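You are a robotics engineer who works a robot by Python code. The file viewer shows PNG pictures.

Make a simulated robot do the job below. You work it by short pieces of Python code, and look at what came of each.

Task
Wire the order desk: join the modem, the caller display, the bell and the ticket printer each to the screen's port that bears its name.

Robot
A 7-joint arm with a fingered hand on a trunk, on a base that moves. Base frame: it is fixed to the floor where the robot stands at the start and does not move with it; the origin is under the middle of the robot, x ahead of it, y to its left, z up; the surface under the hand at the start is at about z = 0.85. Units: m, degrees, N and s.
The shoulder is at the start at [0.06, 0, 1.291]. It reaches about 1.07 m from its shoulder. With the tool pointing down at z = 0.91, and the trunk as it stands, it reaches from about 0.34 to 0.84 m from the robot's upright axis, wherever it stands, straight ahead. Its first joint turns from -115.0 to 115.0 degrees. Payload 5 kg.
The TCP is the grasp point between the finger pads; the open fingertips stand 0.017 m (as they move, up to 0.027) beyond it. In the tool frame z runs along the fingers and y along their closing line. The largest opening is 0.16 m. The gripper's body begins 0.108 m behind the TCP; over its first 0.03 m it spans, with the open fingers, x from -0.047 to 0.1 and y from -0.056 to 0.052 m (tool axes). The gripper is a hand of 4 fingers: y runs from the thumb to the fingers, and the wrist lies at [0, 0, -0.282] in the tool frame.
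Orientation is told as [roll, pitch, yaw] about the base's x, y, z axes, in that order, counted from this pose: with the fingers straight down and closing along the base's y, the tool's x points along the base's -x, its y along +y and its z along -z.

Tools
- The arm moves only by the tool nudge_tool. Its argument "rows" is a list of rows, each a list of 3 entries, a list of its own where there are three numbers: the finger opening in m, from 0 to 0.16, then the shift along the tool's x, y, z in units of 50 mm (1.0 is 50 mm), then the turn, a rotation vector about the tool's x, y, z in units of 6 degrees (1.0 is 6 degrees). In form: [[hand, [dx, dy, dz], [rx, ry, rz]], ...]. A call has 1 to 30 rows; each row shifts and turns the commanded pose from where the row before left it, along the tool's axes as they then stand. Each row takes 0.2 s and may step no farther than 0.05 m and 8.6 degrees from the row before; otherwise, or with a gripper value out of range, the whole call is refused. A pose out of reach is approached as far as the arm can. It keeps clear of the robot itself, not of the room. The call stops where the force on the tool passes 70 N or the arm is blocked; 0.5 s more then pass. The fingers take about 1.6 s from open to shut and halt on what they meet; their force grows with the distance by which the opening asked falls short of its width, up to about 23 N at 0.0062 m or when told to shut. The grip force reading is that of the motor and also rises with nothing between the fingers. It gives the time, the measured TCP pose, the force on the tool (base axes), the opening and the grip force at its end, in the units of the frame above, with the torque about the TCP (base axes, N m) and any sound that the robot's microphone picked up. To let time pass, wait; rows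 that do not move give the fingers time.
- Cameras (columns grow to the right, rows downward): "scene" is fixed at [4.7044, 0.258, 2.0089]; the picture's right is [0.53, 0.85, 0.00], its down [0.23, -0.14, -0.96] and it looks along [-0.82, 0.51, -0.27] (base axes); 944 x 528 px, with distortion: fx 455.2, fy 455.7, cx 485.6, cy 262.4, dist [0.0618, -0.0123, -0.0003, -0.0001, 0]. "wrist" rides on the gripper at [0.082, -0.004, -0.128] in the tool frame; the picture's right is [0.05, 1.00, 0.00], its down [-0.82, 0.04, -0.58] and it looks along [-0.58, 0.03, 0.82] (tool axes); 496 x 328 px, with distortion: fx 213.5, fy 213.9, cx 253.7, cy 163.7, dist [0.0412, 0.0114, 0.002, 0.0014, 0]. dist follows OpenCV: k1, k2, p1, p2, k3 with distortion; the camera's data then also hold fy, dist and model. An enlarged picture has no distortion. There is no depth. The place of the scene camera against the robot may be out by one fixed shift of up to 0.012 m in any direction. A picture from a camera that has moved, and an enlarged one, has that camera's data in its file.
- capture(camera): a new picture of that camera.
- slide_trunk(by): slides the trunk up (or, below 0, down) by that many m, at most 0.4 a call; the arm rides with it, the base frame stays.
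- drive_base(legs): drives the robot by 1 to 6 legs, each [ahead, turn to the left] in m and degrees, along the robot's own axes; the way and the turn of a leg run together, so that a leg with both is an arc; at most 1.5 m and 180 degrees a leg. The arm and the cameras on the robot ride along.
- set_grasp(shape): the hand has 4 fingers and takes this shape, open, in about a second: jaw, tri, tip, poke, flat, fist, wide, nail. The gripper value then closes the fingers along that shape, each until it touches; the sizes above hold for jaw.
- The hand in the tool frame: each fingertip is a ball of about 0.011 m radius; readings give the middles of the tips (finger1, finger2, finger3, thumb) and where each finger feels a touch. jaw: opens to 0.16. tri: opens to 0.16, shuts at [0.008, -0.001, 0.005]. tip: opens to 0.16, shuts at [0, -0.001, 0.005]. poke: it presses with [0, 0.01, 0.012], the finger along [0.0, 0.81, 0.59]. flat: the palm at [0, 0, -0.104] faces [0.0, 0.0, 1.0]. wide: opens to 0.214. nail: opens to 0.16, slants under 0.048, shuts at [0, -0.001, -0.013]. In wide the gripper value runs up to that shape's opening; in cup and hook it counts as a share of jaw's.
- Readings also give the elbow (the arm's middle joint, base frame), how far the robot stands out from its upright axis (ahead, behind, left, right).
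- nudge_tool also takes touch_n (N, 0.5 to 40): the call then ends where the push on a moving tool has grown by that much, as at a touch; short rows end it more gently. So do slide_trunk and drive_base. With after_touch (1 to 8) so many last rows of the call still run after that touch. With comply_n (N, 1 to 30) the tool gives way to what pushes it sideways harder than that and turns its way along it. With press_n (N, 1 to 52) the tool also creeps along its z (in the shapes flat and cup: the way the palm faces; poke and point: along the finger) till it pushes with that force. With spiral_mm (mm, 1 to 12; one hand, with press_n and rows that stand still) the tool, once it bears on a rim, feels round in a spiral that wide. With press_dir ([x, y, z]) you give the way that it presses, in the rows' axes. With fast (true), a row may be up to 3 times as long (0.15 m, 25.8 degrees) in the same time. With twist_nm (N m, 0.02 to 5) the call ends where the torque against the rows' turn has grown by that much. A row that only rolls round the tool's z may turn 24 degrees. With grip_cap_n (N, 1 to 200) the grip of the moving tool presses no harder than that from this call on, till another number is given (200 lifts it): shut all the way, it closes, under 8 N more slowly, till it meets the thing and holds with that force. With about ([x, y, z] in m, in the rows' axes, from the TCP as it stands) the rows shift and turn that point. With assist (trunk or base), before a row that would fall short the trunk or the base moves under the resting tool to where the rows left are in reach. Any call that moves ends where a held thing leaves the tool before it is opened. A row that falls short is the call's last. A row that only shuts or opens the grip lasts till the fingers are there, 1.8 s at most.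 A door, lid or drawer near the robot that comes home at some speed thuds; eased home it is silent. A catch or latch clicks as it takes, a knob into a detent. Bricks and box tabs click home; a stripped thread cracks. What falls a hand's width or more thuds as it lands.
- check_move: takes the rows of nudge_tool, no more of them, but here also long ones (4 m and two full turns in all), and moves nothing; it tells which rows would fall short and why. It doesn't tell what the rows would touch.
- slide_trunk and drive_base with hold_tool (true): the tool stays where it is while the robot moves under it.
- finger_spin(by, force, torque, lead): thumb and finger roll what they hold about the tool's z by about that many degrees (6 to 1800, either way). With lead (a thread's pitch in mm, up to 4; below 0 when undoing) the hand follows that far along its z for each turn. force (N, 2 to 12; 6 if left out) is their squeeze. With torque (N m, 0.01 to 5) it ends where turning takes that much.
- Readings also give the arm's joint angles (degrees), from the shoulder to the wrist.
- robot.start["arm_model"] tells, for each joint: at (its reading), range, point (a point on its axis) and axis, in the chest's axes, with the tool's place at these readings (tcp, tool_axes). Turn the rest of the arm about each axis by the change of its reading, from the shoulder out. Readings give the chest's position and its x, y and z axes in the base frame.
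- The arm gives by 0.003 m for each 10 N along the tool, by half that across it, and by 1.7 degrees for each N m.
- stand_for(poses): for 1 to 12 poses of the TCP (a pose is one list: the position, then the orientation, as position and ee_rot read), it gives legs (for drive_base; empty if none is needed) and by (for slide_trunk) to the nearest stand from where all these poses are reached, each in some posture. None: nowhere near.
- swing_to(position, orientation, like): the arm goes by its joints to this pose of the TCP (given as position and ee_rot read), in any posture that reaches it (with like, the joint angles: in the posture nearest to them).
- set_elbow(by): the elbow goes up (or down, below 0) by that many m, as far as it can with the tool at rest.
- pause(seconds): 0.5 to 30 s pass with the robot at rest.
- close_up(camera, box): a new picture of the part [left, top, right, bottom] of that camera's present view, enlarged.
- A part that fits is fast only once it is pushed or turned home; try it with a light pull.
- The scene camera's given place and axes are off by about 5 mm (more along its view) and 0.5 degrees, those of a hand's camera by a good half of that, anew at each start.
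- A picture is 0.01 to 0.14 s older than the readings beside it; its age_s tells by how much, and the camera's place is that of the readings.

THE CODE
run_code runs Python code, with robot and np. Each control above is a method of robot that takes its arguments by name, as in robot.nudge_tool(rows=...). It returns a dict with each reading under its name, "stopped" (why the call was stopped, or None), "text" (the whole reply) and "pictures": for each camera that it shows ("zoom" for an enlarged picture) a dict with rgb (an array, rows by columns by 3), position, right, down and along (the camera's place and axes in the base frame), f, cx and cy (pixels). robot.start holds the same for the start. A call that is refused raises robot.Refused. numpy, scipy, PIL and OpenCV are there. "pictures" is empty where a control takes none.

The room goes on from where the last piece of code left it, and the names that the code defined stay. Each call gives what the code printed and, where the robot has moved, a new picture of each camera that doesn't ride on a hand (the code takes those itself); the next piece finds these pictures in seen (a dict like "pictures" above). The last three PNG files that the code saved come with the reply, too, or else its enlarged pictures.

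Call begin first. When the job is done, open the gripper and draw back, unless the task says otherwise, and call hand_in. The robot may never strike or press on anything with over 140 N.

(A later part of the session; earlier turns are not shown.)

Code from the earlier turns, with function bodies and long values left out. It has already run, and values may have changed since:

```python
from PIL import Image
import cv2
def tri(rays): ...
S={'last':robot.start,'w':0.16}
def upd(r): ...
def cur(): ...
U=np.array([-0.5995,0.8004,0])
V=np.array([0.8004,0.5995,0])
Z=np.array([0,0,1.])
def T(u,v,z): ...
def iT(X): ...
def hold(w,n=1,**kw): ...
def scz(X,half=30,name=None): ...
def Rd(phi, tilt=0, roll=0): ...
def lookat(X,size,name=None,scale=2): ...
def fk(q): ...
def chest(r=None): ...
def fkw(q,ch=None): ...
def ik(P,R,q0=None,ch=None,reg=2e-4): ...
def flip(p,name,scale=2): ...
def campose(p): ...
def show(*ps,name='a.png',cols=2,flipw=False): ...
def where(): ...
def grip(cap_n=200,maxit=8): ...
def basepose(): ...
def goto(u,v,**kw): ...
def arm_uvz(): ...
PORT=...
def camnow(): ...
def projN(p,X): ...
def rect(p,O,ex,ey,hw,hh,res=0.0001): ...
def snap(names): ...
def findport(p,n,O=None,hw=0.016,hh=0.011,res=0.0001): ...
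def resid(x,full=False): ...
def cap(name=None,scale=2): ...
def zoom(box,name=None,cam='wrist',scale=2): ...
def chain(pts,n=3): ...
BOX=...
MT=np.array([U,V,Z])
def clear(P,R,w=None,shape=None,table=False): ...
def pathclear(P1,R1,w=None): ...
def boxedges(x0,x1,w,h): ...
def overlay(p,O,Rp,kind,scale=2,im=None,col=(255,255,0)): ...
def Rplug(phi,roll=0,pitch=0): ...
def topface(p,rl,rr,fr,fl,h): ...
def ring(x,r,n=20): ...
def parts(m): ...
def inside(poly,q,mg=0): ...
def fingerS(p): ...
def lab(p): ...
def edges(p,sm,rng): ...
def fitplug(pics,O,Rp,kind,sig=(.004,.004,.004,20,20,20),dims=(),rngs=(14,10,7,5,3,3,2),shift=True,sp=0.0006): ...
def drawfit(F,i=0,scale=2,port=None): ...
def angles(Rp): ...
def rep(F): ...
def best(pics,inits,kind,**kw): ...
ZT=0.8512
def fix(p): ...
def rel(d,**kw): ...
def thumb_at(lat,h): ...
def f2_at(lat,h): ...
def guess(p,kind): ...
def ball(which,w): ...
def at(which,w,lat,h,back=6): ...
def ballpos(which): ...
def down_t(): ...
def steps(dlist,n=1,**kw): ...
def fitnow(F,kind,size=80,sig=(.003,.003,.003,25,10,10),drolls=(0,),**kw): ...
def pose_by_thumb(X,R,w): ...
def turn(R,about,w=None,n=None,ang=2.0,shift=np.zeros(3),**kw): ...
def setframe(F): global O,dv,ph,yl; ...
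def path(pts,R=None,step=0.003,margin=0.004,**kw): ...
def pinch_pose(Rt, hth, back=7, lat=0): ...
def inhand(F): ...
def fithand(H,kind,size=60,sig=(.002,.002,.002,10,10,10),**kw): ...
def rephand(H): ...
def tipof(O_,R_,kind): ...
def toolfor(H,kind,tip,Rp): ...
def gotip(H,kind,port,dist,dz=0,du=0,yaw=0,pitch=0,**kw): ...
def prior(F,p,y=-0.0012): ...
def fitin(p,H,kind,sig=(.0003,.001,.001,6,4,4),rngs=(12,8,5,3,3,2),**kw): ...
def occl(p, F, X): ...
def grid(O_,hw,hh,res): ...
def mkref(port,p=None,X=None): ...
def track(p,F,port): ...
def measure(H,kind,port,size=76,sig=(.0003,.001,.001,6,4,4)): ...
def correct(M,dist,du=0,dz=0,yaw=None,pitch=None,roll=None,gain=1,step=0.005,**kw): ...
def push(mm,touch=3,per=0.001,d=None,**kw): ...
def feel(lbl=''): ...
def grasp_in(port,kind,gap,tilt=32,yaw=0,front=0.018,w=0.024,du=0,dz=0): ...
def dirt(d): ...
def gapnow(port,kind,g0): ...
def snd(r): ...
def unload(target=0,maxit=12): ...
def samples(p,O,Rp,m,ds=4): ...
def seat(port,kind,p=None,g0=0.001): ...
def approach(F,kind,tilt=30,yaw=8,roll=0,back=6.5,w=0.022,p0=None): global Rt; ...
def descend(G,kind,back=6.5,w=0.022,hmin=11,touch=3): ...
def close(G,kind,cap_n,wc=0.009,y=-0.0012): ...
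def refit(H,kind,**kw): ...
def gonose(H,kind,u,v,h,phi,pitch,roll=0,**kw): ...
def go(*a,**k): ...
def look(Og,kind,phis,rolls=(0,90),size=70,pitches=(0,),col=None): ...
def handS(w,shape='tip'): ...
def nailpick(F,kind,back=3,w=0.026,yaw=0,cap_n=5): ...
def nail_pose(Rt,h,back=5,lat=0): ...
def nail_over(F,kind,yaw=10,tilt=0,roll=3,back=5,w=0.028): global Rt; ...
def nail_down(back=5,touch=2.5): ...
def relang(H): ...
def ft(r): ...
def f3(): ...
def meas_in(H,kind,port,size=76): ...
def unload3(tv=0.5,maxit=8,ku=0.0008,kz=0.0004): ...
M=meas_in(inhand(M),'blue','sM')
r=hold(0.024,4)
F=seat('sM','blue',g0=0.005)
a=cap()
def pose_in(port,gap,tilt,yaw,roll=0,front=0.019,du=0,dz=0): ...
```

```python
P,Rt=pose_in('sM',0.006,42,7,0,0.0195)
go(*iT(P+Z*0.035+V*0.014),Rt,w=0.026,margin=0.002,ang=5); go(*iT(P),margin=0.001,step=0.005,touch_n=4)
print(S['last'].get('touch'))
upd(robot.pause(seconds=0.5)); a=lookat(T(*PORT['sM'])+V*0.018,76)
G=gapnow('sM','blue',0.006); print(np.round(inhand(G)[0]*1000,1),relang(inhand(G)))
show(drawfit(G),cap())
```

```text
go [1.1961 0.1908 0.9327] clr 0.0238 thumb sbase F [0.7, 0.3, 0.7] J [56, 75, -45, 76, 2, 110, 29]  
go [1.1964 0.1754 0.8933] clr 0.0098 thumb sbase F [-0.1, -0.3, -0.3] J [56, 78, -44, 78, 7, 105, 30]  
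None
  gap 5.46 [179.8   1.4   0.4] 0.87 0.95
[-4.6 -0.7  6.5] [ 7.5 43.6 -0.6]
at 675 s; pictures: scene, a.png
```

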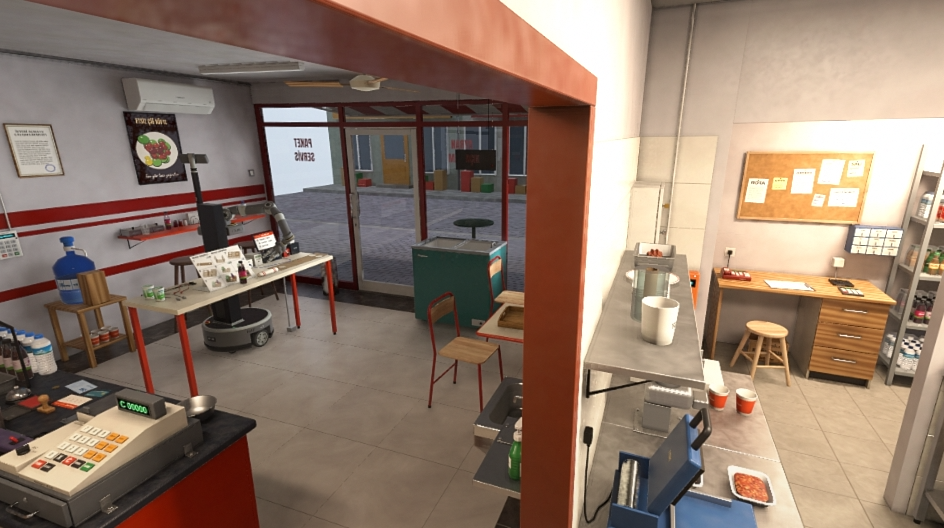

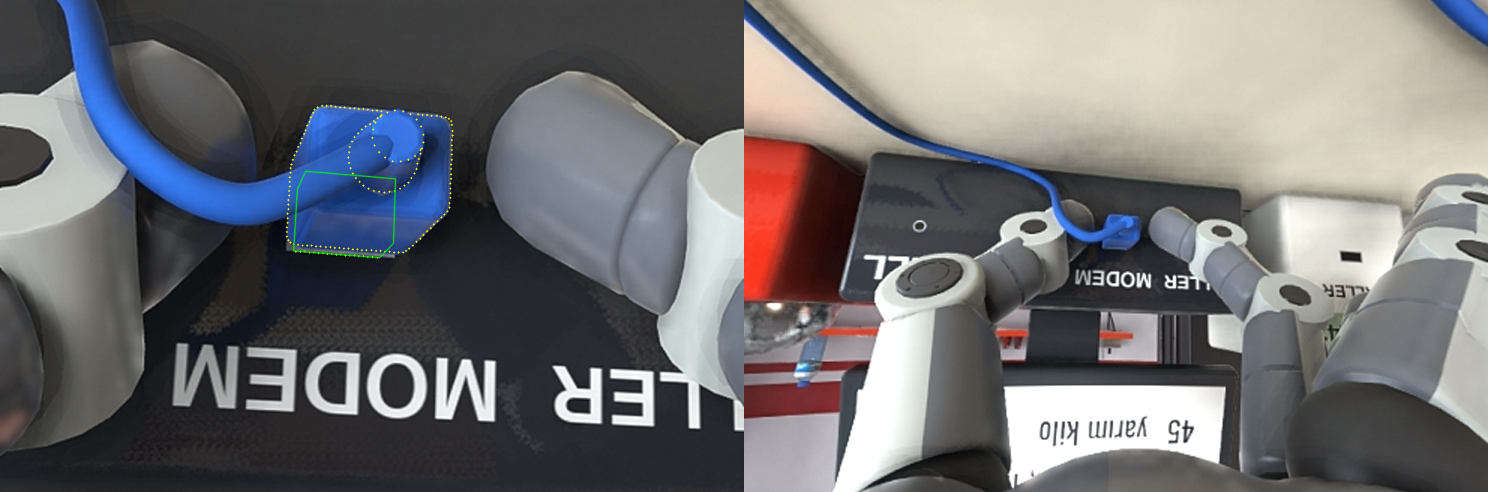

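```python
steps([Z*0.0015])
r=grip(200); print(r['contact_force'],f3())
unload3(0)
r=steps([[0,0,0]]*10,press_n=12,press_dir=dirt(-V)); print(r['stopped'],np.round(MT@r['contact_force'],1),iT(cur()[0]),f3(),snd(r))
G=gapnow('sM','blue',0.003); print(np.round(inhand(G)[0]*1000,1),relang(inhand(G))); im1=drawfit(G)
show(im1,cap())
```

```text
grip 0.0103 23.3 [[0.0301, 0.0988, 0.003], [0.0, 0.015, 0.0056], [-0.0299, 0.099, 0.0029], [-0.0002, -0.018, 0.0039]] [None, [0.0009, 0.0068, 0.0061], None, [-0.001, -0.0083, 0.0045]]
[-2.4, -1.2, 1.0] f3 uvz [1.0944 0.1636 0.913 ] tool [-29.9  99.    2.9] touch [None, [0.0009, 0.0068, 0.0061], None, [-0.001, -0.0083, 0.0045]]
unload [1.1956 0.1752 0.8948] [ 0.2 -0.6 -0.1]
None [ 2.  12.1 -0.3] [1.1958 0.1747 0.8954] f3 uvz [1.0945 0.1633 0.9134] tool [-29.9  99.    2.9] touch [None, [0.0006, 0.0089, 0.0061], None, [-0.0005, -0.0088, 0.0048]] []
  gap 5.99 [-180.     2.4    0.3] 0.72 0.88
[-3.3 -0.4  8.1] [ 7.2 44.3 -0.4]
at 682 s; pictures: scene, a.png
```

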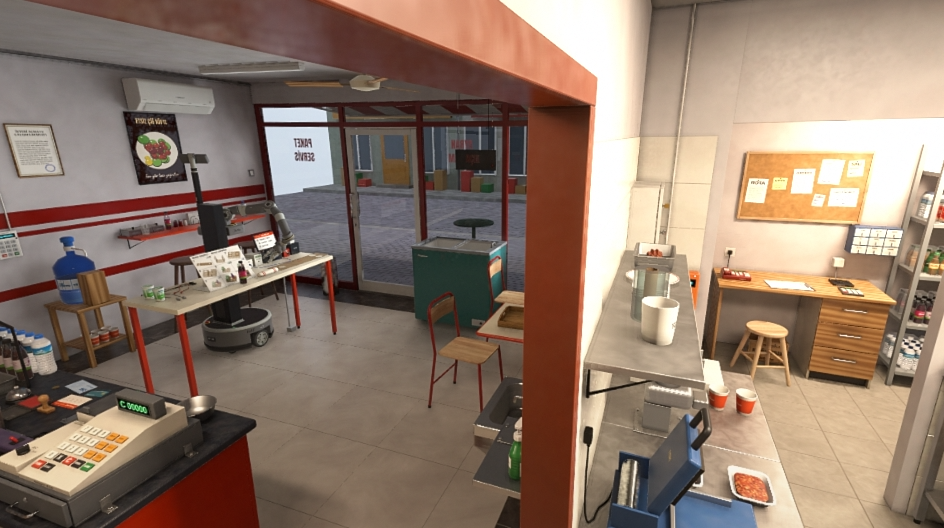

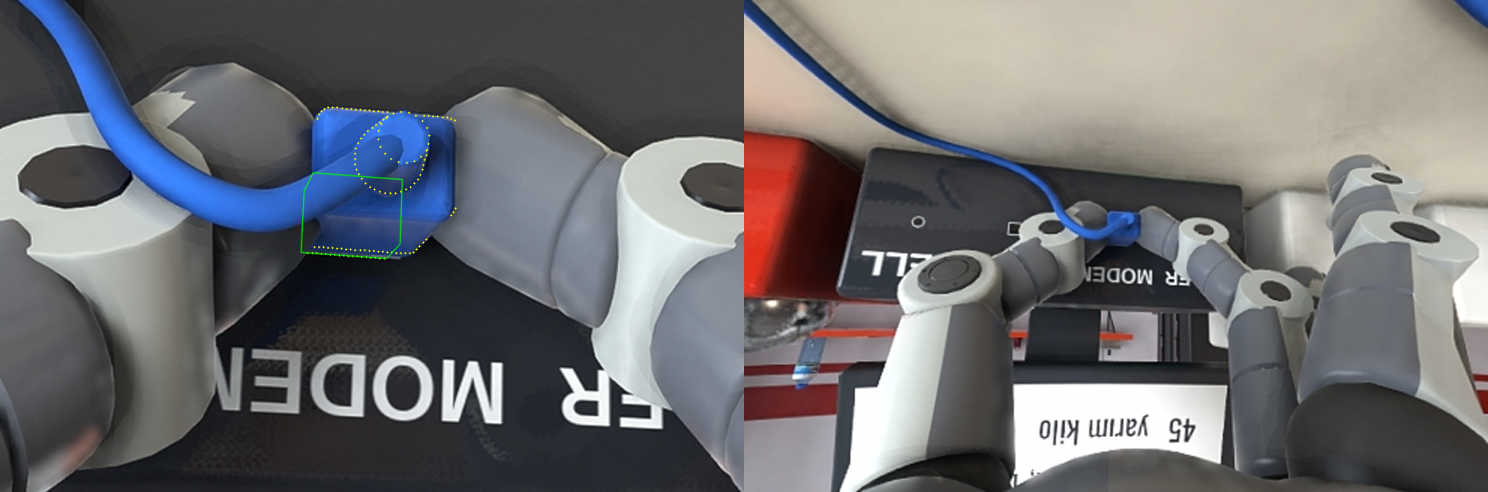

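```python
r=steps([[0,0,0]]*12,press_n=22,press_dir=dirt(-V)); print(r['stopped'],np.round(MT@r['contact_force'],1),iT(cur()[0]),f3(),snd(r)); print(r['text'][-400:])
G=gapnow('sM','blue',0.003); print(np.round(inhand(G)[0]*1000,1),relang(inhand(G))); im1=drawfit(G)
show(im1,scz(T(1.19,0.16,0.9),15))
```

```text
None [ 0.3 21.8 -0.6] [1.195  0.1686 0.8951] f3 uvz [1.0936 0.1579 0.9127] tool [-29.9  99.    2.9] touch [None, [0.0009, 0.0079, 0.0063], [-0.0372, 0.1016, 0.0098], [-0.0022, -0.0096, 0.0064]] []
 -44.6, 80.8, 8.1, 102.8, 30.5]
elbow: [-0.1268, 0.8273, 1.3496]
joints allow a turn about the tool's z of: [160.0, -250.0]
trunk travel left (down, up): [-0.897, 0.093]
robot x, y, heading: [-0.2306, 0.4191, 127.0]
stands out: [0.348, 0.302, 0.345, 0.681]
chest position: [-0.2268, 0.4254, 1.2873]
chest axes: [[-0.603, 0.7977, -0.0001], [-0.7977, -0.603, 0.0022], [0.0017, 0.0015, 1.0]]
heard: snap
  gap -1.90 [179.2   1.5  -0.8] 0.73 0.87
[-3.2 -0.4  7.4] [ 8.5 43.1  0.7]
at 685 s; pictures: scene, a.png
```

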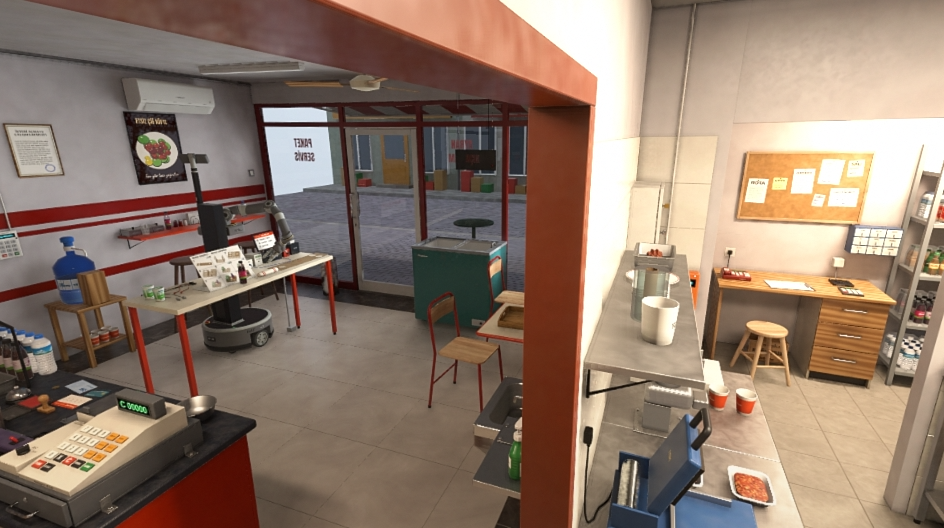

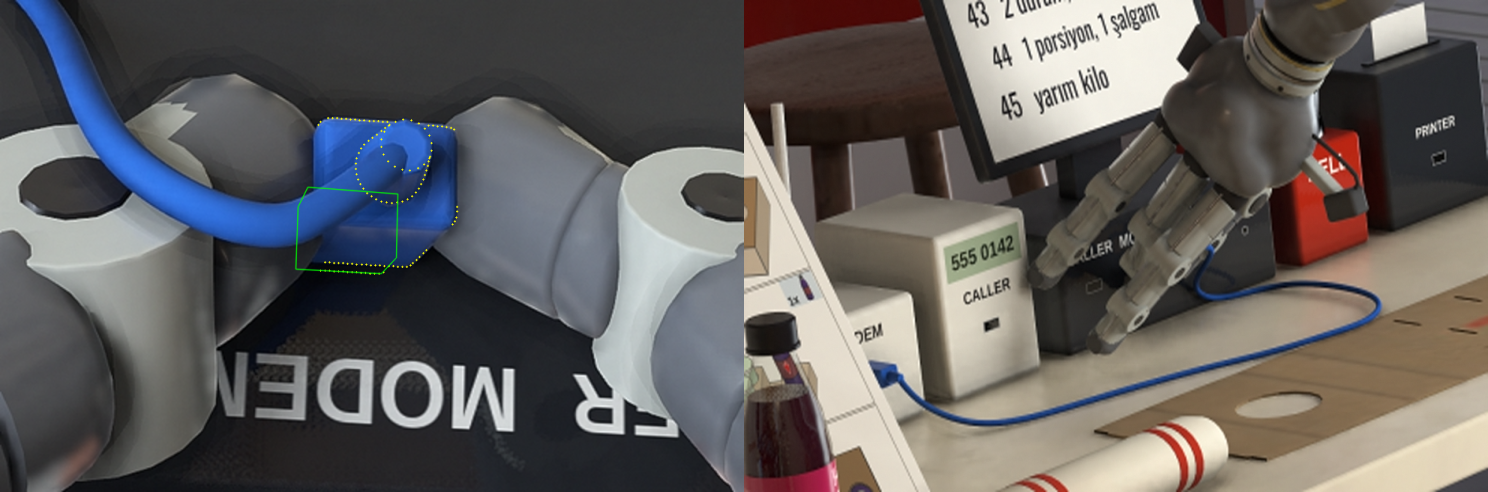

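```python
def snd(r): return [l for l in r['text'].split('\n') if l.startswith('heard')]
_upd=upd
HEARD=[]
def upd(r):
    if 'position' in r and r['position'] is not None: S['last']=r
    h=snd(r) if 'text' in r else []
    if h: print('!!',h); HEARD.append((r.get('time'),h))
    return r
unload(); unload(-4); unload3(0)
r=hold(0.016,3); r=hold(0.025,4); print(r.get('touch'))
r=steps([V*0.001+Z*0.004]*9); print(r.get('touch'),r['contact_force']); a=cap()
go(1.1956,0.20,0.945,Rd(-180,10),w=0.05,margin=0.003,ang=5)
go(1.1956,0.202,0.93,Rd(-180,-8),margin=0.003,ang=5)
upd(robot.pause(seconds=0.5)); F=seat('sM','blue',g0=0.001)
show(a,F['im'],cap())
```

```text
unload [1.1965 0.1689 0.8951] [ 2.3 -1.   0.9]
unload [1.196  0.1679 0.8952] [ 1.5 -4.7  1. ]
unload [1.1959 0.1693 0.8931] [0.5 1.5 0.6]
[None, None, None, [-0.0084, -0.0276, 0.0188]]
None [-1.0, 0.3, -0.6]
go [1.1942 0.1989 0.9465] clr 0.0125 thumb sbase F [0.2, 0.1, 0.6] J [42, 60, -55, 109, 40, 69, 34]  
go [1.1962 0.202  0.9294] clr 0.0082 f3 caller F [1.2, 0.4, 0.5] J [36, 56, -53, 124, 73, 45, 19]  
sM gap body-face mm 0.12 ray shift -0.1 [-178.     0.2   -1.1] 0.96 0.98
at 712 s; pictures: scene, a.png
```

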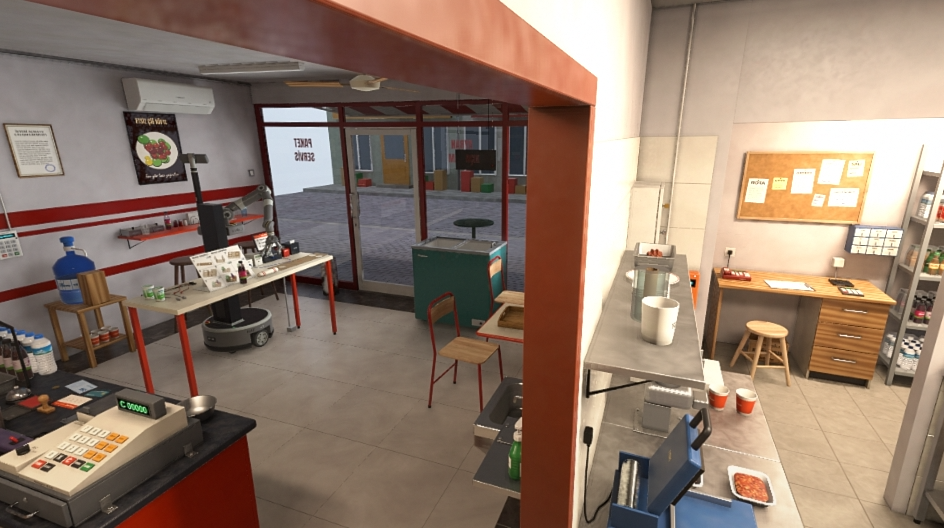

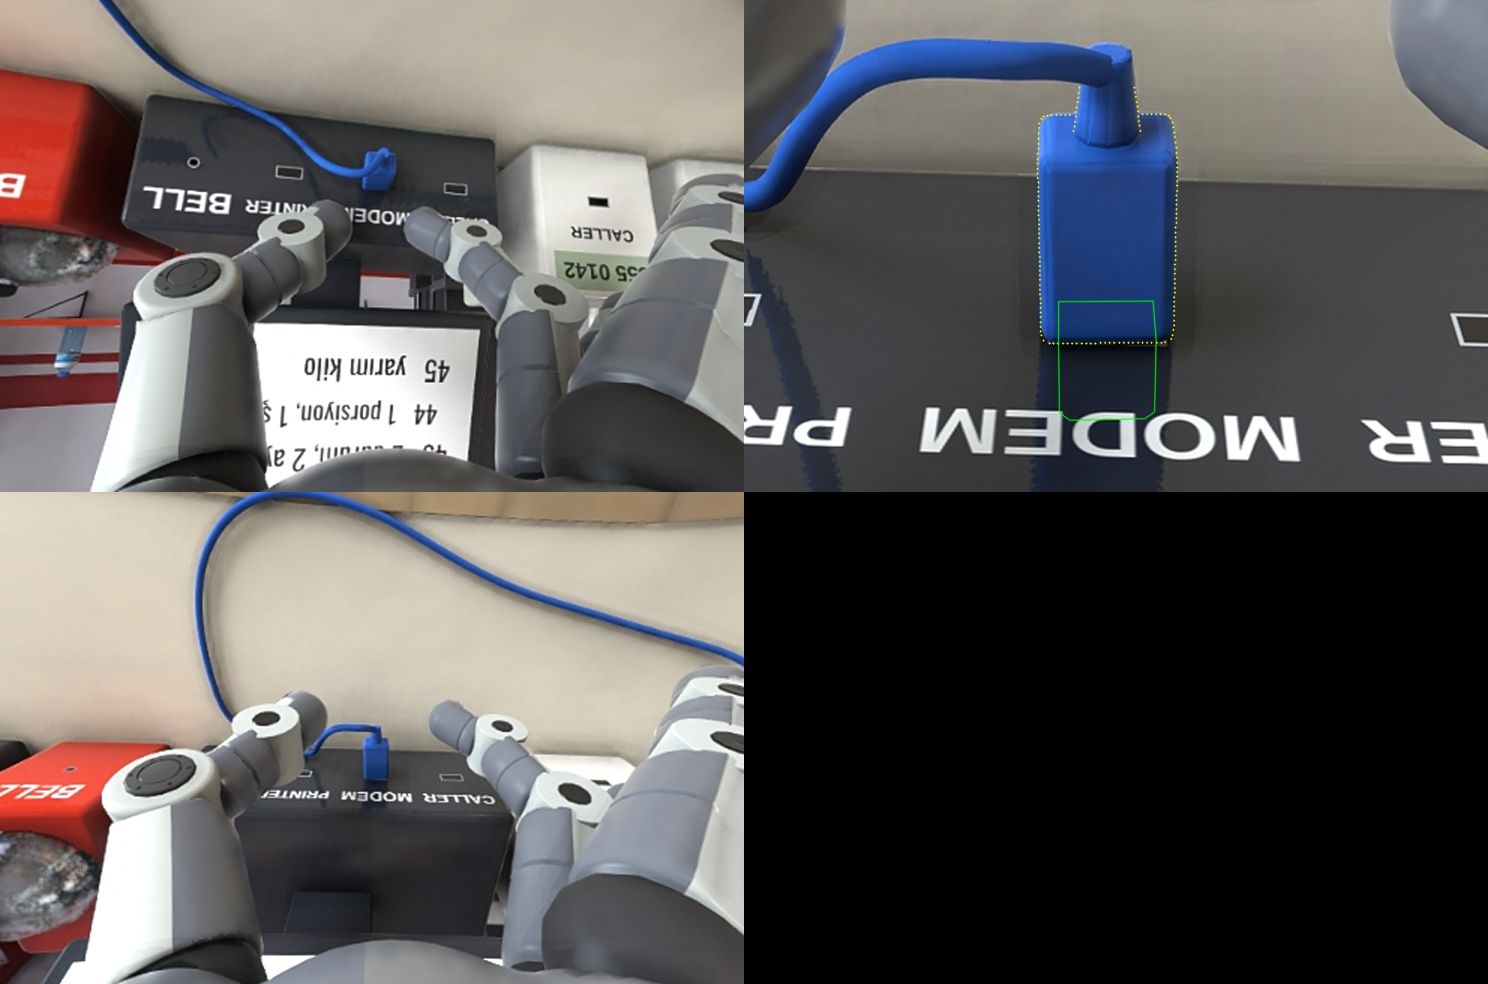

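```python
BOX['plug_sM']=[1.1876,1.2036,0.148,0.178,0.885,0.897]
go(1.25,0.25,0.95,Rd(-180,10),w=0.06)
views={}
for port in('bell','printer'):
    u=PORT[port][0]; L=[]
    for du,v,z,t in((-0.025,0.225,0.90,15),(0.025,0.225,0.925,25)):
        go(u+du,v,z,Rd(-180,t),w=0.10,margin=0.005); upd(robot.pause(seconds=0.5))
        L.append(lookat(T(*PORT[port]),100))
    views[port]=L
show(*views['bell'],*views['printer'])
```

```text
go [1.2478 0.2519 0.9501] clr 0.0154 f3 caller F [-0.2, -0.1, 0.0] J [41, 64, -54, 97, 36, 76, 41]  
go [1.3653 0.2252 0.8998] clr 0.0337 f3 plug_sM F [0.0, -0.4, 0.3] J [35, 71, -50, 88, 36, 80, 53]  
go [1.4165 0.225  0.9268] clr 0.0409 f3 sbase F [0.3, -1.1, 0.2] J [40, 73, -47, 72, 23, 99, 56]  
go [1.4766 0.2228 0.8983] clr 0.0402 f3 bell F [0.5, 0.1, -0.5] J [31, 74, -49, 76, 35, 86, 64]  
go [1.5257 0.2252 0.9241] clr 0.0384 f3 bell F [0.1, -0.5, -0.5] J [38, 79, -45, 55, 22, 106, 66]
at 719 s; pictures: scene, a.png
```

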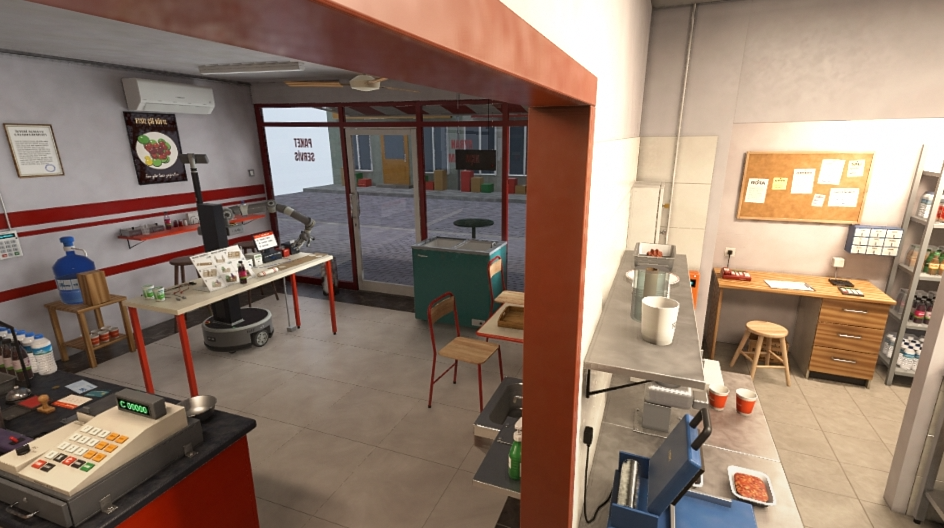

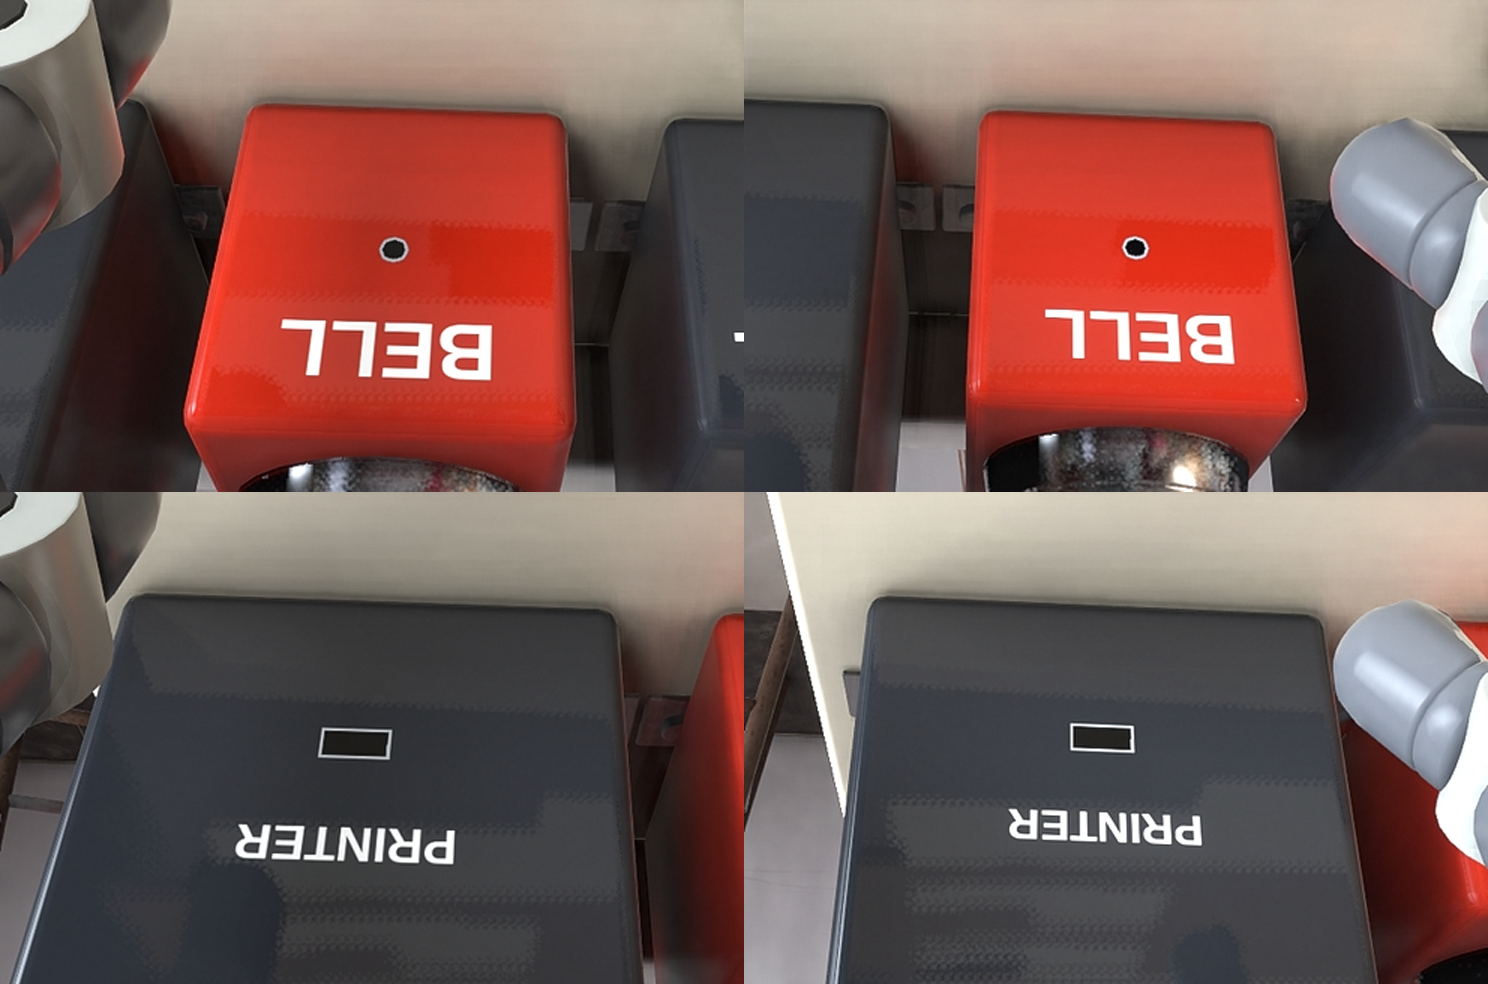

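```python
for port in('bell','printer'):
    Xs=[]
    for p in views[port]:
        X,s_=findport(p,port,hw=0.025); print(port,iT(X),round(s_,2)); Xs.append(X)
    rays=[(np.array(p['position']),(X-p['position'])/np.linalg.norm(X-p['position'])) for p,X in zip(views[port],Xs)]
    print(' tri',tri(rays) if False else iT(tri(rays)[0] if isinstance(tri(rays),tuple) else tri(rays)))
    PORT[port]=list(iT(np.mean(Xs,0)))
ims=[]
for port in('printer','bell'):
    go(PORT[port][0],0.20,0.895,Rd(-180,25),w=0.11,margin=0.005); upd(robot.pause(seconds=0.5))
    ims.append(mkref(port))
    p=lookat(T(*PORT[port])+Z*0.015,200)
    im=rect(p,T(*PORT[port])+Z*0.015,-U,-Z,0.075,0.06,0.0002)
    for u in np.arange(1.30,1.60,0.01):
        x=int((PORT[port][0]+0.075-u)/0.0002); cv2.line(im,(x,0),(x,25),(0,255,0),1); cv2.putText(im,'%d'%round((u-1)*100),(x-10,40),0,0.45,(0,255,0),1)
    for z in np.arange(0.85,0.97,0.01):
        y=int((PORT[port][2]+0.075-z)/0.0002); cv2.line(im,(0,y),(25,y),(0,255,0),1); cv2.putText(im,'%d'%round(z*100),(28,y+4),0,0.45,(0,255,0),1)
    ims.append(im)
print(PORT['bell'],PORT['printer'])
show(*ims)
```

```text
bell [1.3856 0.1483 0.8921] 0.88
bell [1.385  0.1483 0.8923] 0.86
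 tri [1.3854 0.1507 0.8937]
printer [1.5028 0.1483 0.8926] 0.97
printer [1.5027 0.1483 0.892 ] 0.98
 tri [1.5028 0.1485 0.8924]
go [1.5035 0.2003 0.8969] clr 0.0192 f3 bell F [0.1, -0.3, 0.3] J [35, 78, -46, 65, 27, 100, 64]  
ref printer [1.5023 0.1483 0.8921] 0.98
go [1.3869 0.2018 0.8949] clr 0.0192 f3 sbase F [-0.1, 0.0, -0.6] J [39, 73, -46, 80, 27, 93, 53]  
ref bell [1.386  0.1483 0.8911] 0.87
[np.float64(1.3853059779524999), np.float64(0.14830599280299994), np.float64(0.89225)] [np.float64(1.5027607241070005), np.float64(0.1483059928030001), np.float64(0.89225)]
at 722 s; pictures: scene, a.png
```

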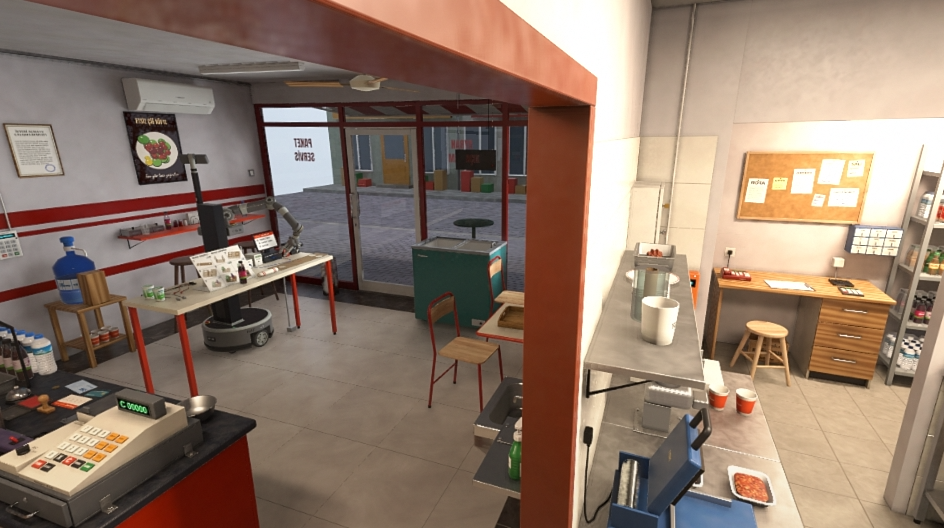

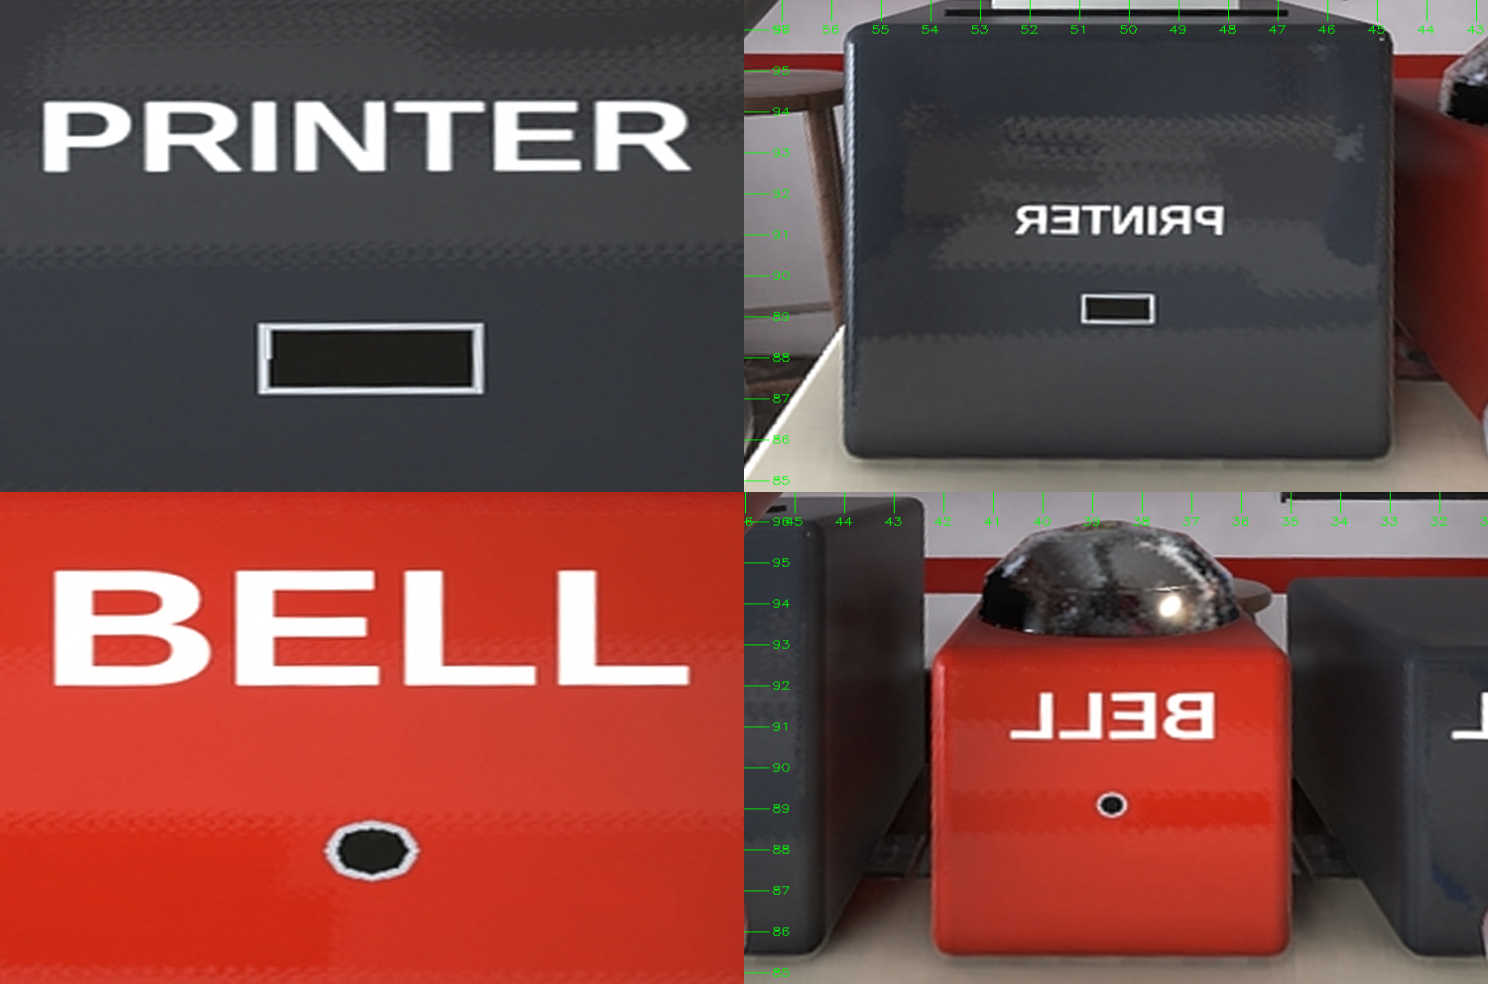

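```python
BOX['bell']=[1.350,1.422,0.04,0.1485,0.85,0.931]; BOX['dome']=[1.353,1.419,0.06,0.14,0.93,0.968]; BOX['printer']=[1.447,1.558,0.03,0.1485,0.85,0.963]
PORT['bell'][2]=0.8917; PORT['printer'][2]=0.892
go(1.36,0.27,1.0,Rd(-180,0),w=0.06)
go(1.25,0.25,1.2)
go(1.15,0.12,1.22)
print(arm_uvz())
goto(0.42,-0.266)
print(arm_uvz())
a=cap(); show(a,scz(T(0.3,0.2,0.87),35))
```

```text
go [1.3566 0.2701 0.9989] clr 0.0257 f3 sbase F [0.3, -0.7, -0.1] J [27, 60, -59, 97, 41, 70, 53]  
go [1.2475 0.2488 1.1998] clr 0.117 f3 scr1 F [0.6, -0.1, 0.0] J [25, 39, -74, 101, 16, 84, 46]  
go [1.1514 0.119  1.2228] clr 0.0986 thumb scr2 F [0.5, 0.1, 0.7] J [1, 26, -102, 124, 7, 76, 41]  
elbow [ 1.3038 -0.221   1.64  ] wrist [1.152  0.1178 1.5049]
None
legs [[-0.657, 0.0]] None
TCP uvz [0.5043 0.1239 1.2227] robot uv [ 0.4299 -0.258 ] hd 127.5
elbow [ 0.6543 -0.2191  1.6388] wrist [0.5047 0.1206 1.5035]
None
at 731 s; pictures: scene, a.png
```

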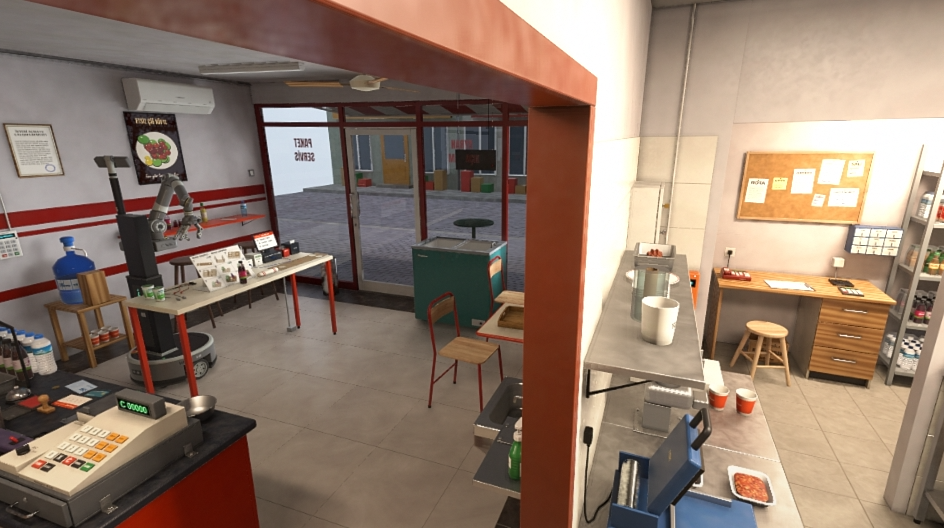

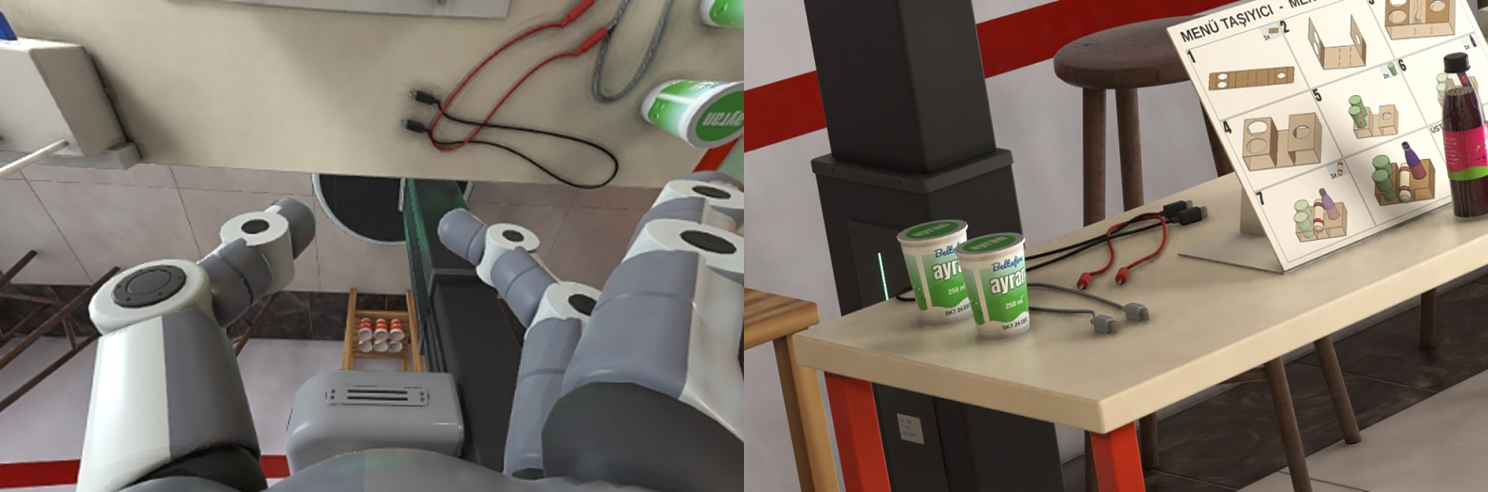

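```python
def topview(p,u0,u1,v0,v1,res=0.0005,z=None,grid=0.05):
    z=ZT+0.003 if z is None else z
    us=np.arange(u0,u1,res); vs=np.arange(v0,v1,res)
    X=T(0,0,z)+us[None,:,None]*U+vs[:,None,None]*V
    if p.get('dist') is not None and np.any(p['dist']):
        Y=X-p['position']; Rm=np.array([p['right'],p['down'],p['along']]); Y=Y@Rm.T; x=Y[...,0]/Y[...,2]; y=Y[...,1]/Y[...,2]; k1,k2,p1,p2,k3=p['dist']; r2=x*x+y*y; s=1+k1*r2+k2*r2*r2
        m=np.stack([p['cx']+p['f']*(x*s+2*p1*x*y+p2*(r2+2*x*x)),p['cy']+(p.get('fy') or p['f'])*(y*s+p1*(r2+2*y*y)+2*p2*x*y)],-1).astype('float32')
    else: m=projN(p,X).astype('float32')
    im=cv2.remap(np.asarray(p['rgb']).astype('uint8'),m[...,0],m[...,1],cv2.INTER_CUBIC)
    for u in np.arange(np.ceil(u0/grid)*grid,u1,grid):
        x=int((u-u0)/res); cv2.putText(im,'%.2f'%u,(x-15,14),0,0.42,(255,255,0),1)
        for v in np.arange(np.ceil(v0/grid)*grid,v1,grid):
            y=int((v-v0)/res); cv2.drawMarker(im,(x,y),(0,160,255),cv2.MARKER_CROSS,7,1); cv2.putText(im,'%.2f'%v,(2,y+4),0,0.42,(255,255,0),1)
    return im
go(0.28,0.12,1.15,Rd(-180,-15),w=0.16); upd(robot.pause(seconds=0.5))
a=cap(); b=lookat(T(0.34,0.12,ZT),130); c=lookat(T(0.18,0.27,ZT),150)
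Image.fromarray(topview(a,-0.02,0.6,-0.05,0.45)).save('t.png'); show(a,b,c)
```

```text
go [0.2803 0.1186 1.1512] clr 0.1199 thumb sign7 F [-0.5, -0.1, -0.1] J [54, 14, -77, 131, 25, 46, 12]
at 734 s; pictures: scene, t.png, a.png
```

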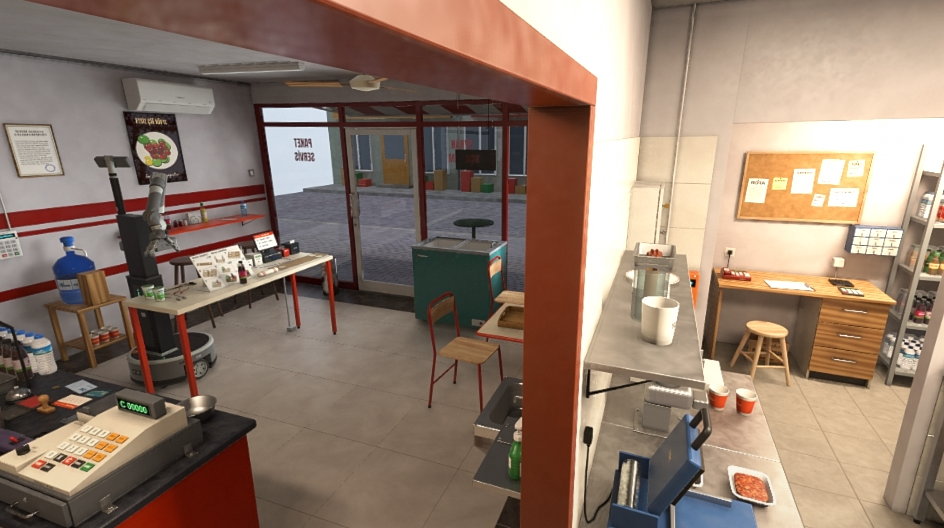

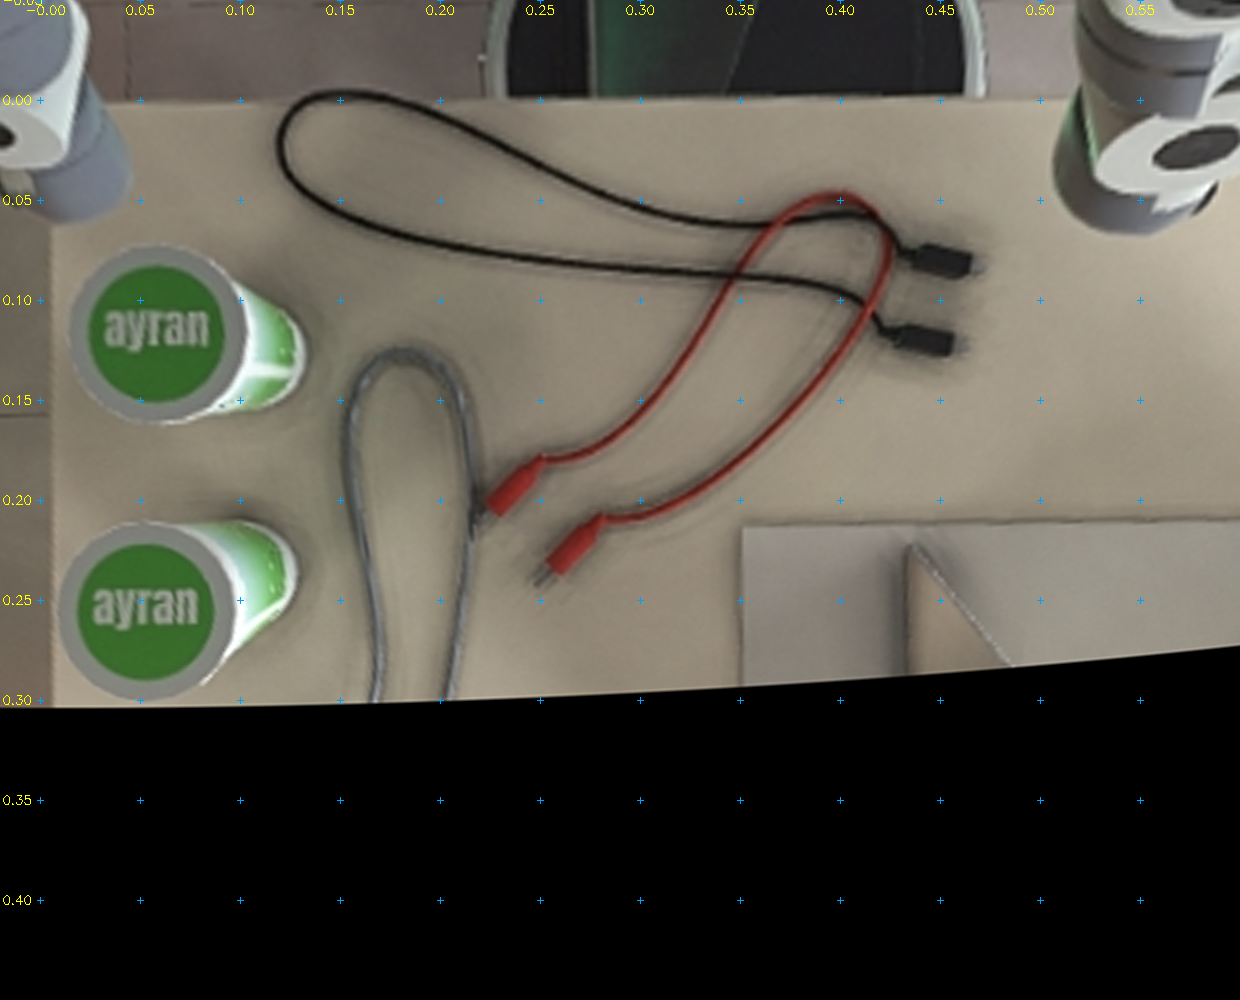

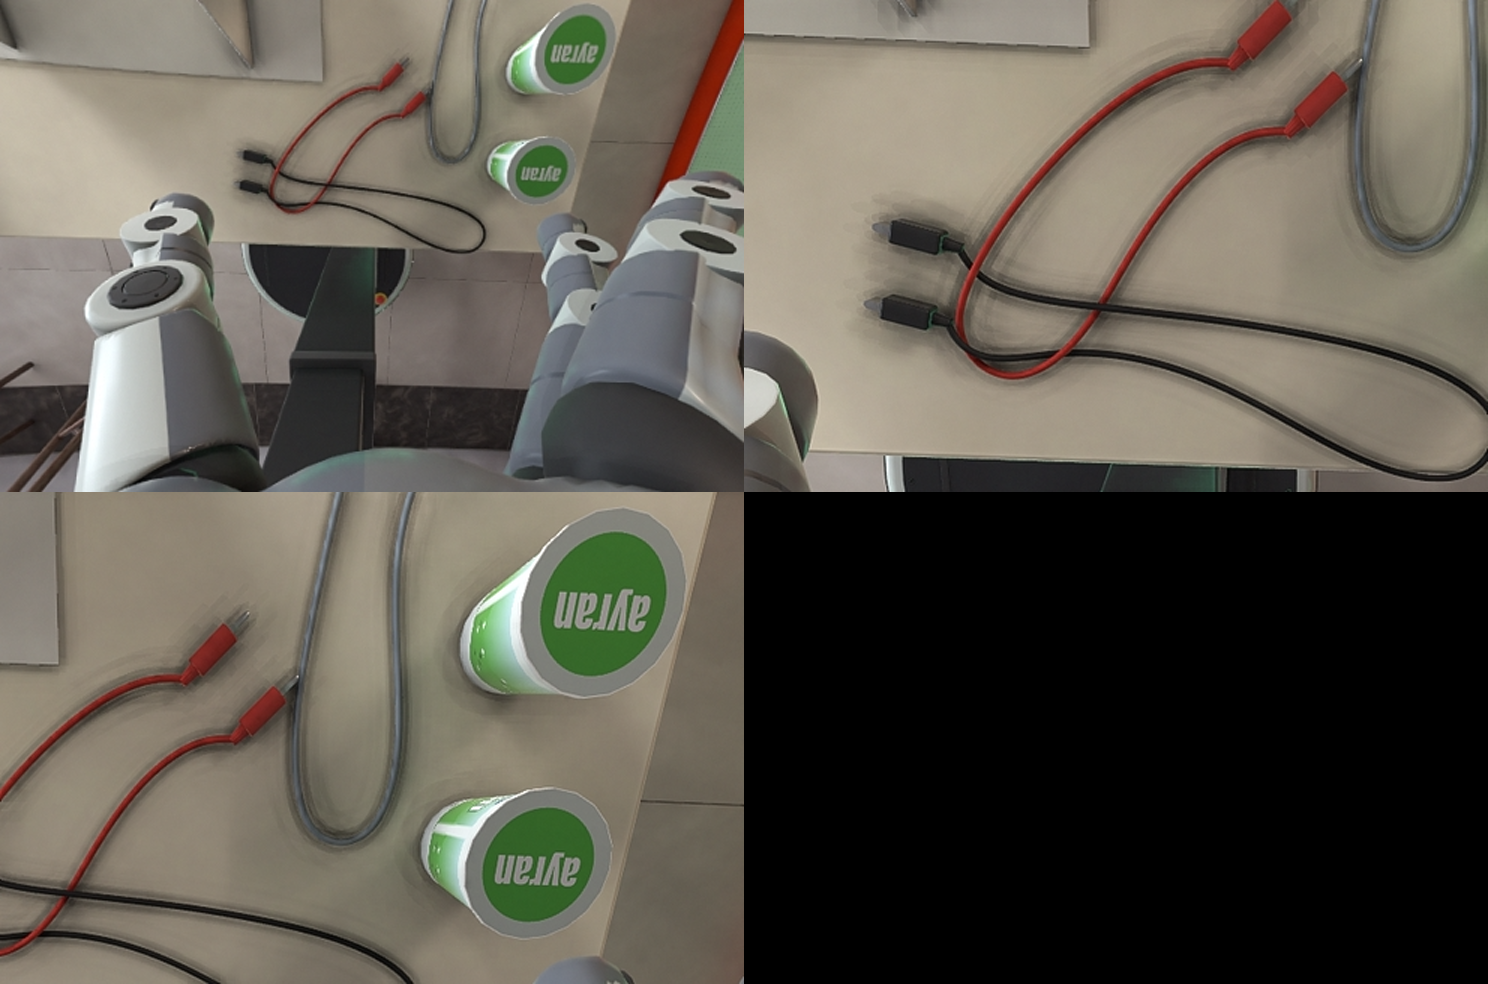

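```python
BOX['cup1']=[0.066,0.14,0.087,0.161,0.85,0.955]; BOX['cup2']=[0.063,0.137,0.202,0.276,0.85,0.955]
K1=T(0.451,0.081,ZT+0.008); K2=T(0.443,0.121,ZT+0.008)
go(0.42,0.08,1.0,Rd(-225,0),w=0.07)
pk=[]
for (u,v,z,ph_,t) in((0.455,0.10,0.905,-215,5),(0.45,0.095,0.905,-270,0),(0.48,0.10,0.92,-270,-22)):
    go(u,v,z,Rd(ph_,t),w=0.09); upd(robot.pause(seconds=0.5)); pk.append((lookat(K1,66),lookat(K2,66)))
show(*[p for q in pk for p in q])
```

```text
go [0.4214 0.0844 0.9995] clr 0.0864 cam sign7 F [-0.3, 0.0, -0.6] J [44, 41, -64, 139, 53, 47, 53]  
go [0.4554 0.0972 0.9015] clr 0.0593 cam rib3_0.42 F [0.1, 0.5, 0.0] J [54, 54, -46, 131, 64, 46, 41]  
go [0.449  0.0957 0.9067] clr 0.0468 thumb rib1_0.42 F [0.1, 0.3, 0.1] J [46, 58, -54, 135, 75, 51, 87]  
go [0.4788 0.101  0.9194] clr 0.0482 thumb rib1_0.42 F [0.7, 0.5, -0.4] J [19, 70, -61, 132, 62, 45, 126]
at 741 s; pictures: scene, a.png
```

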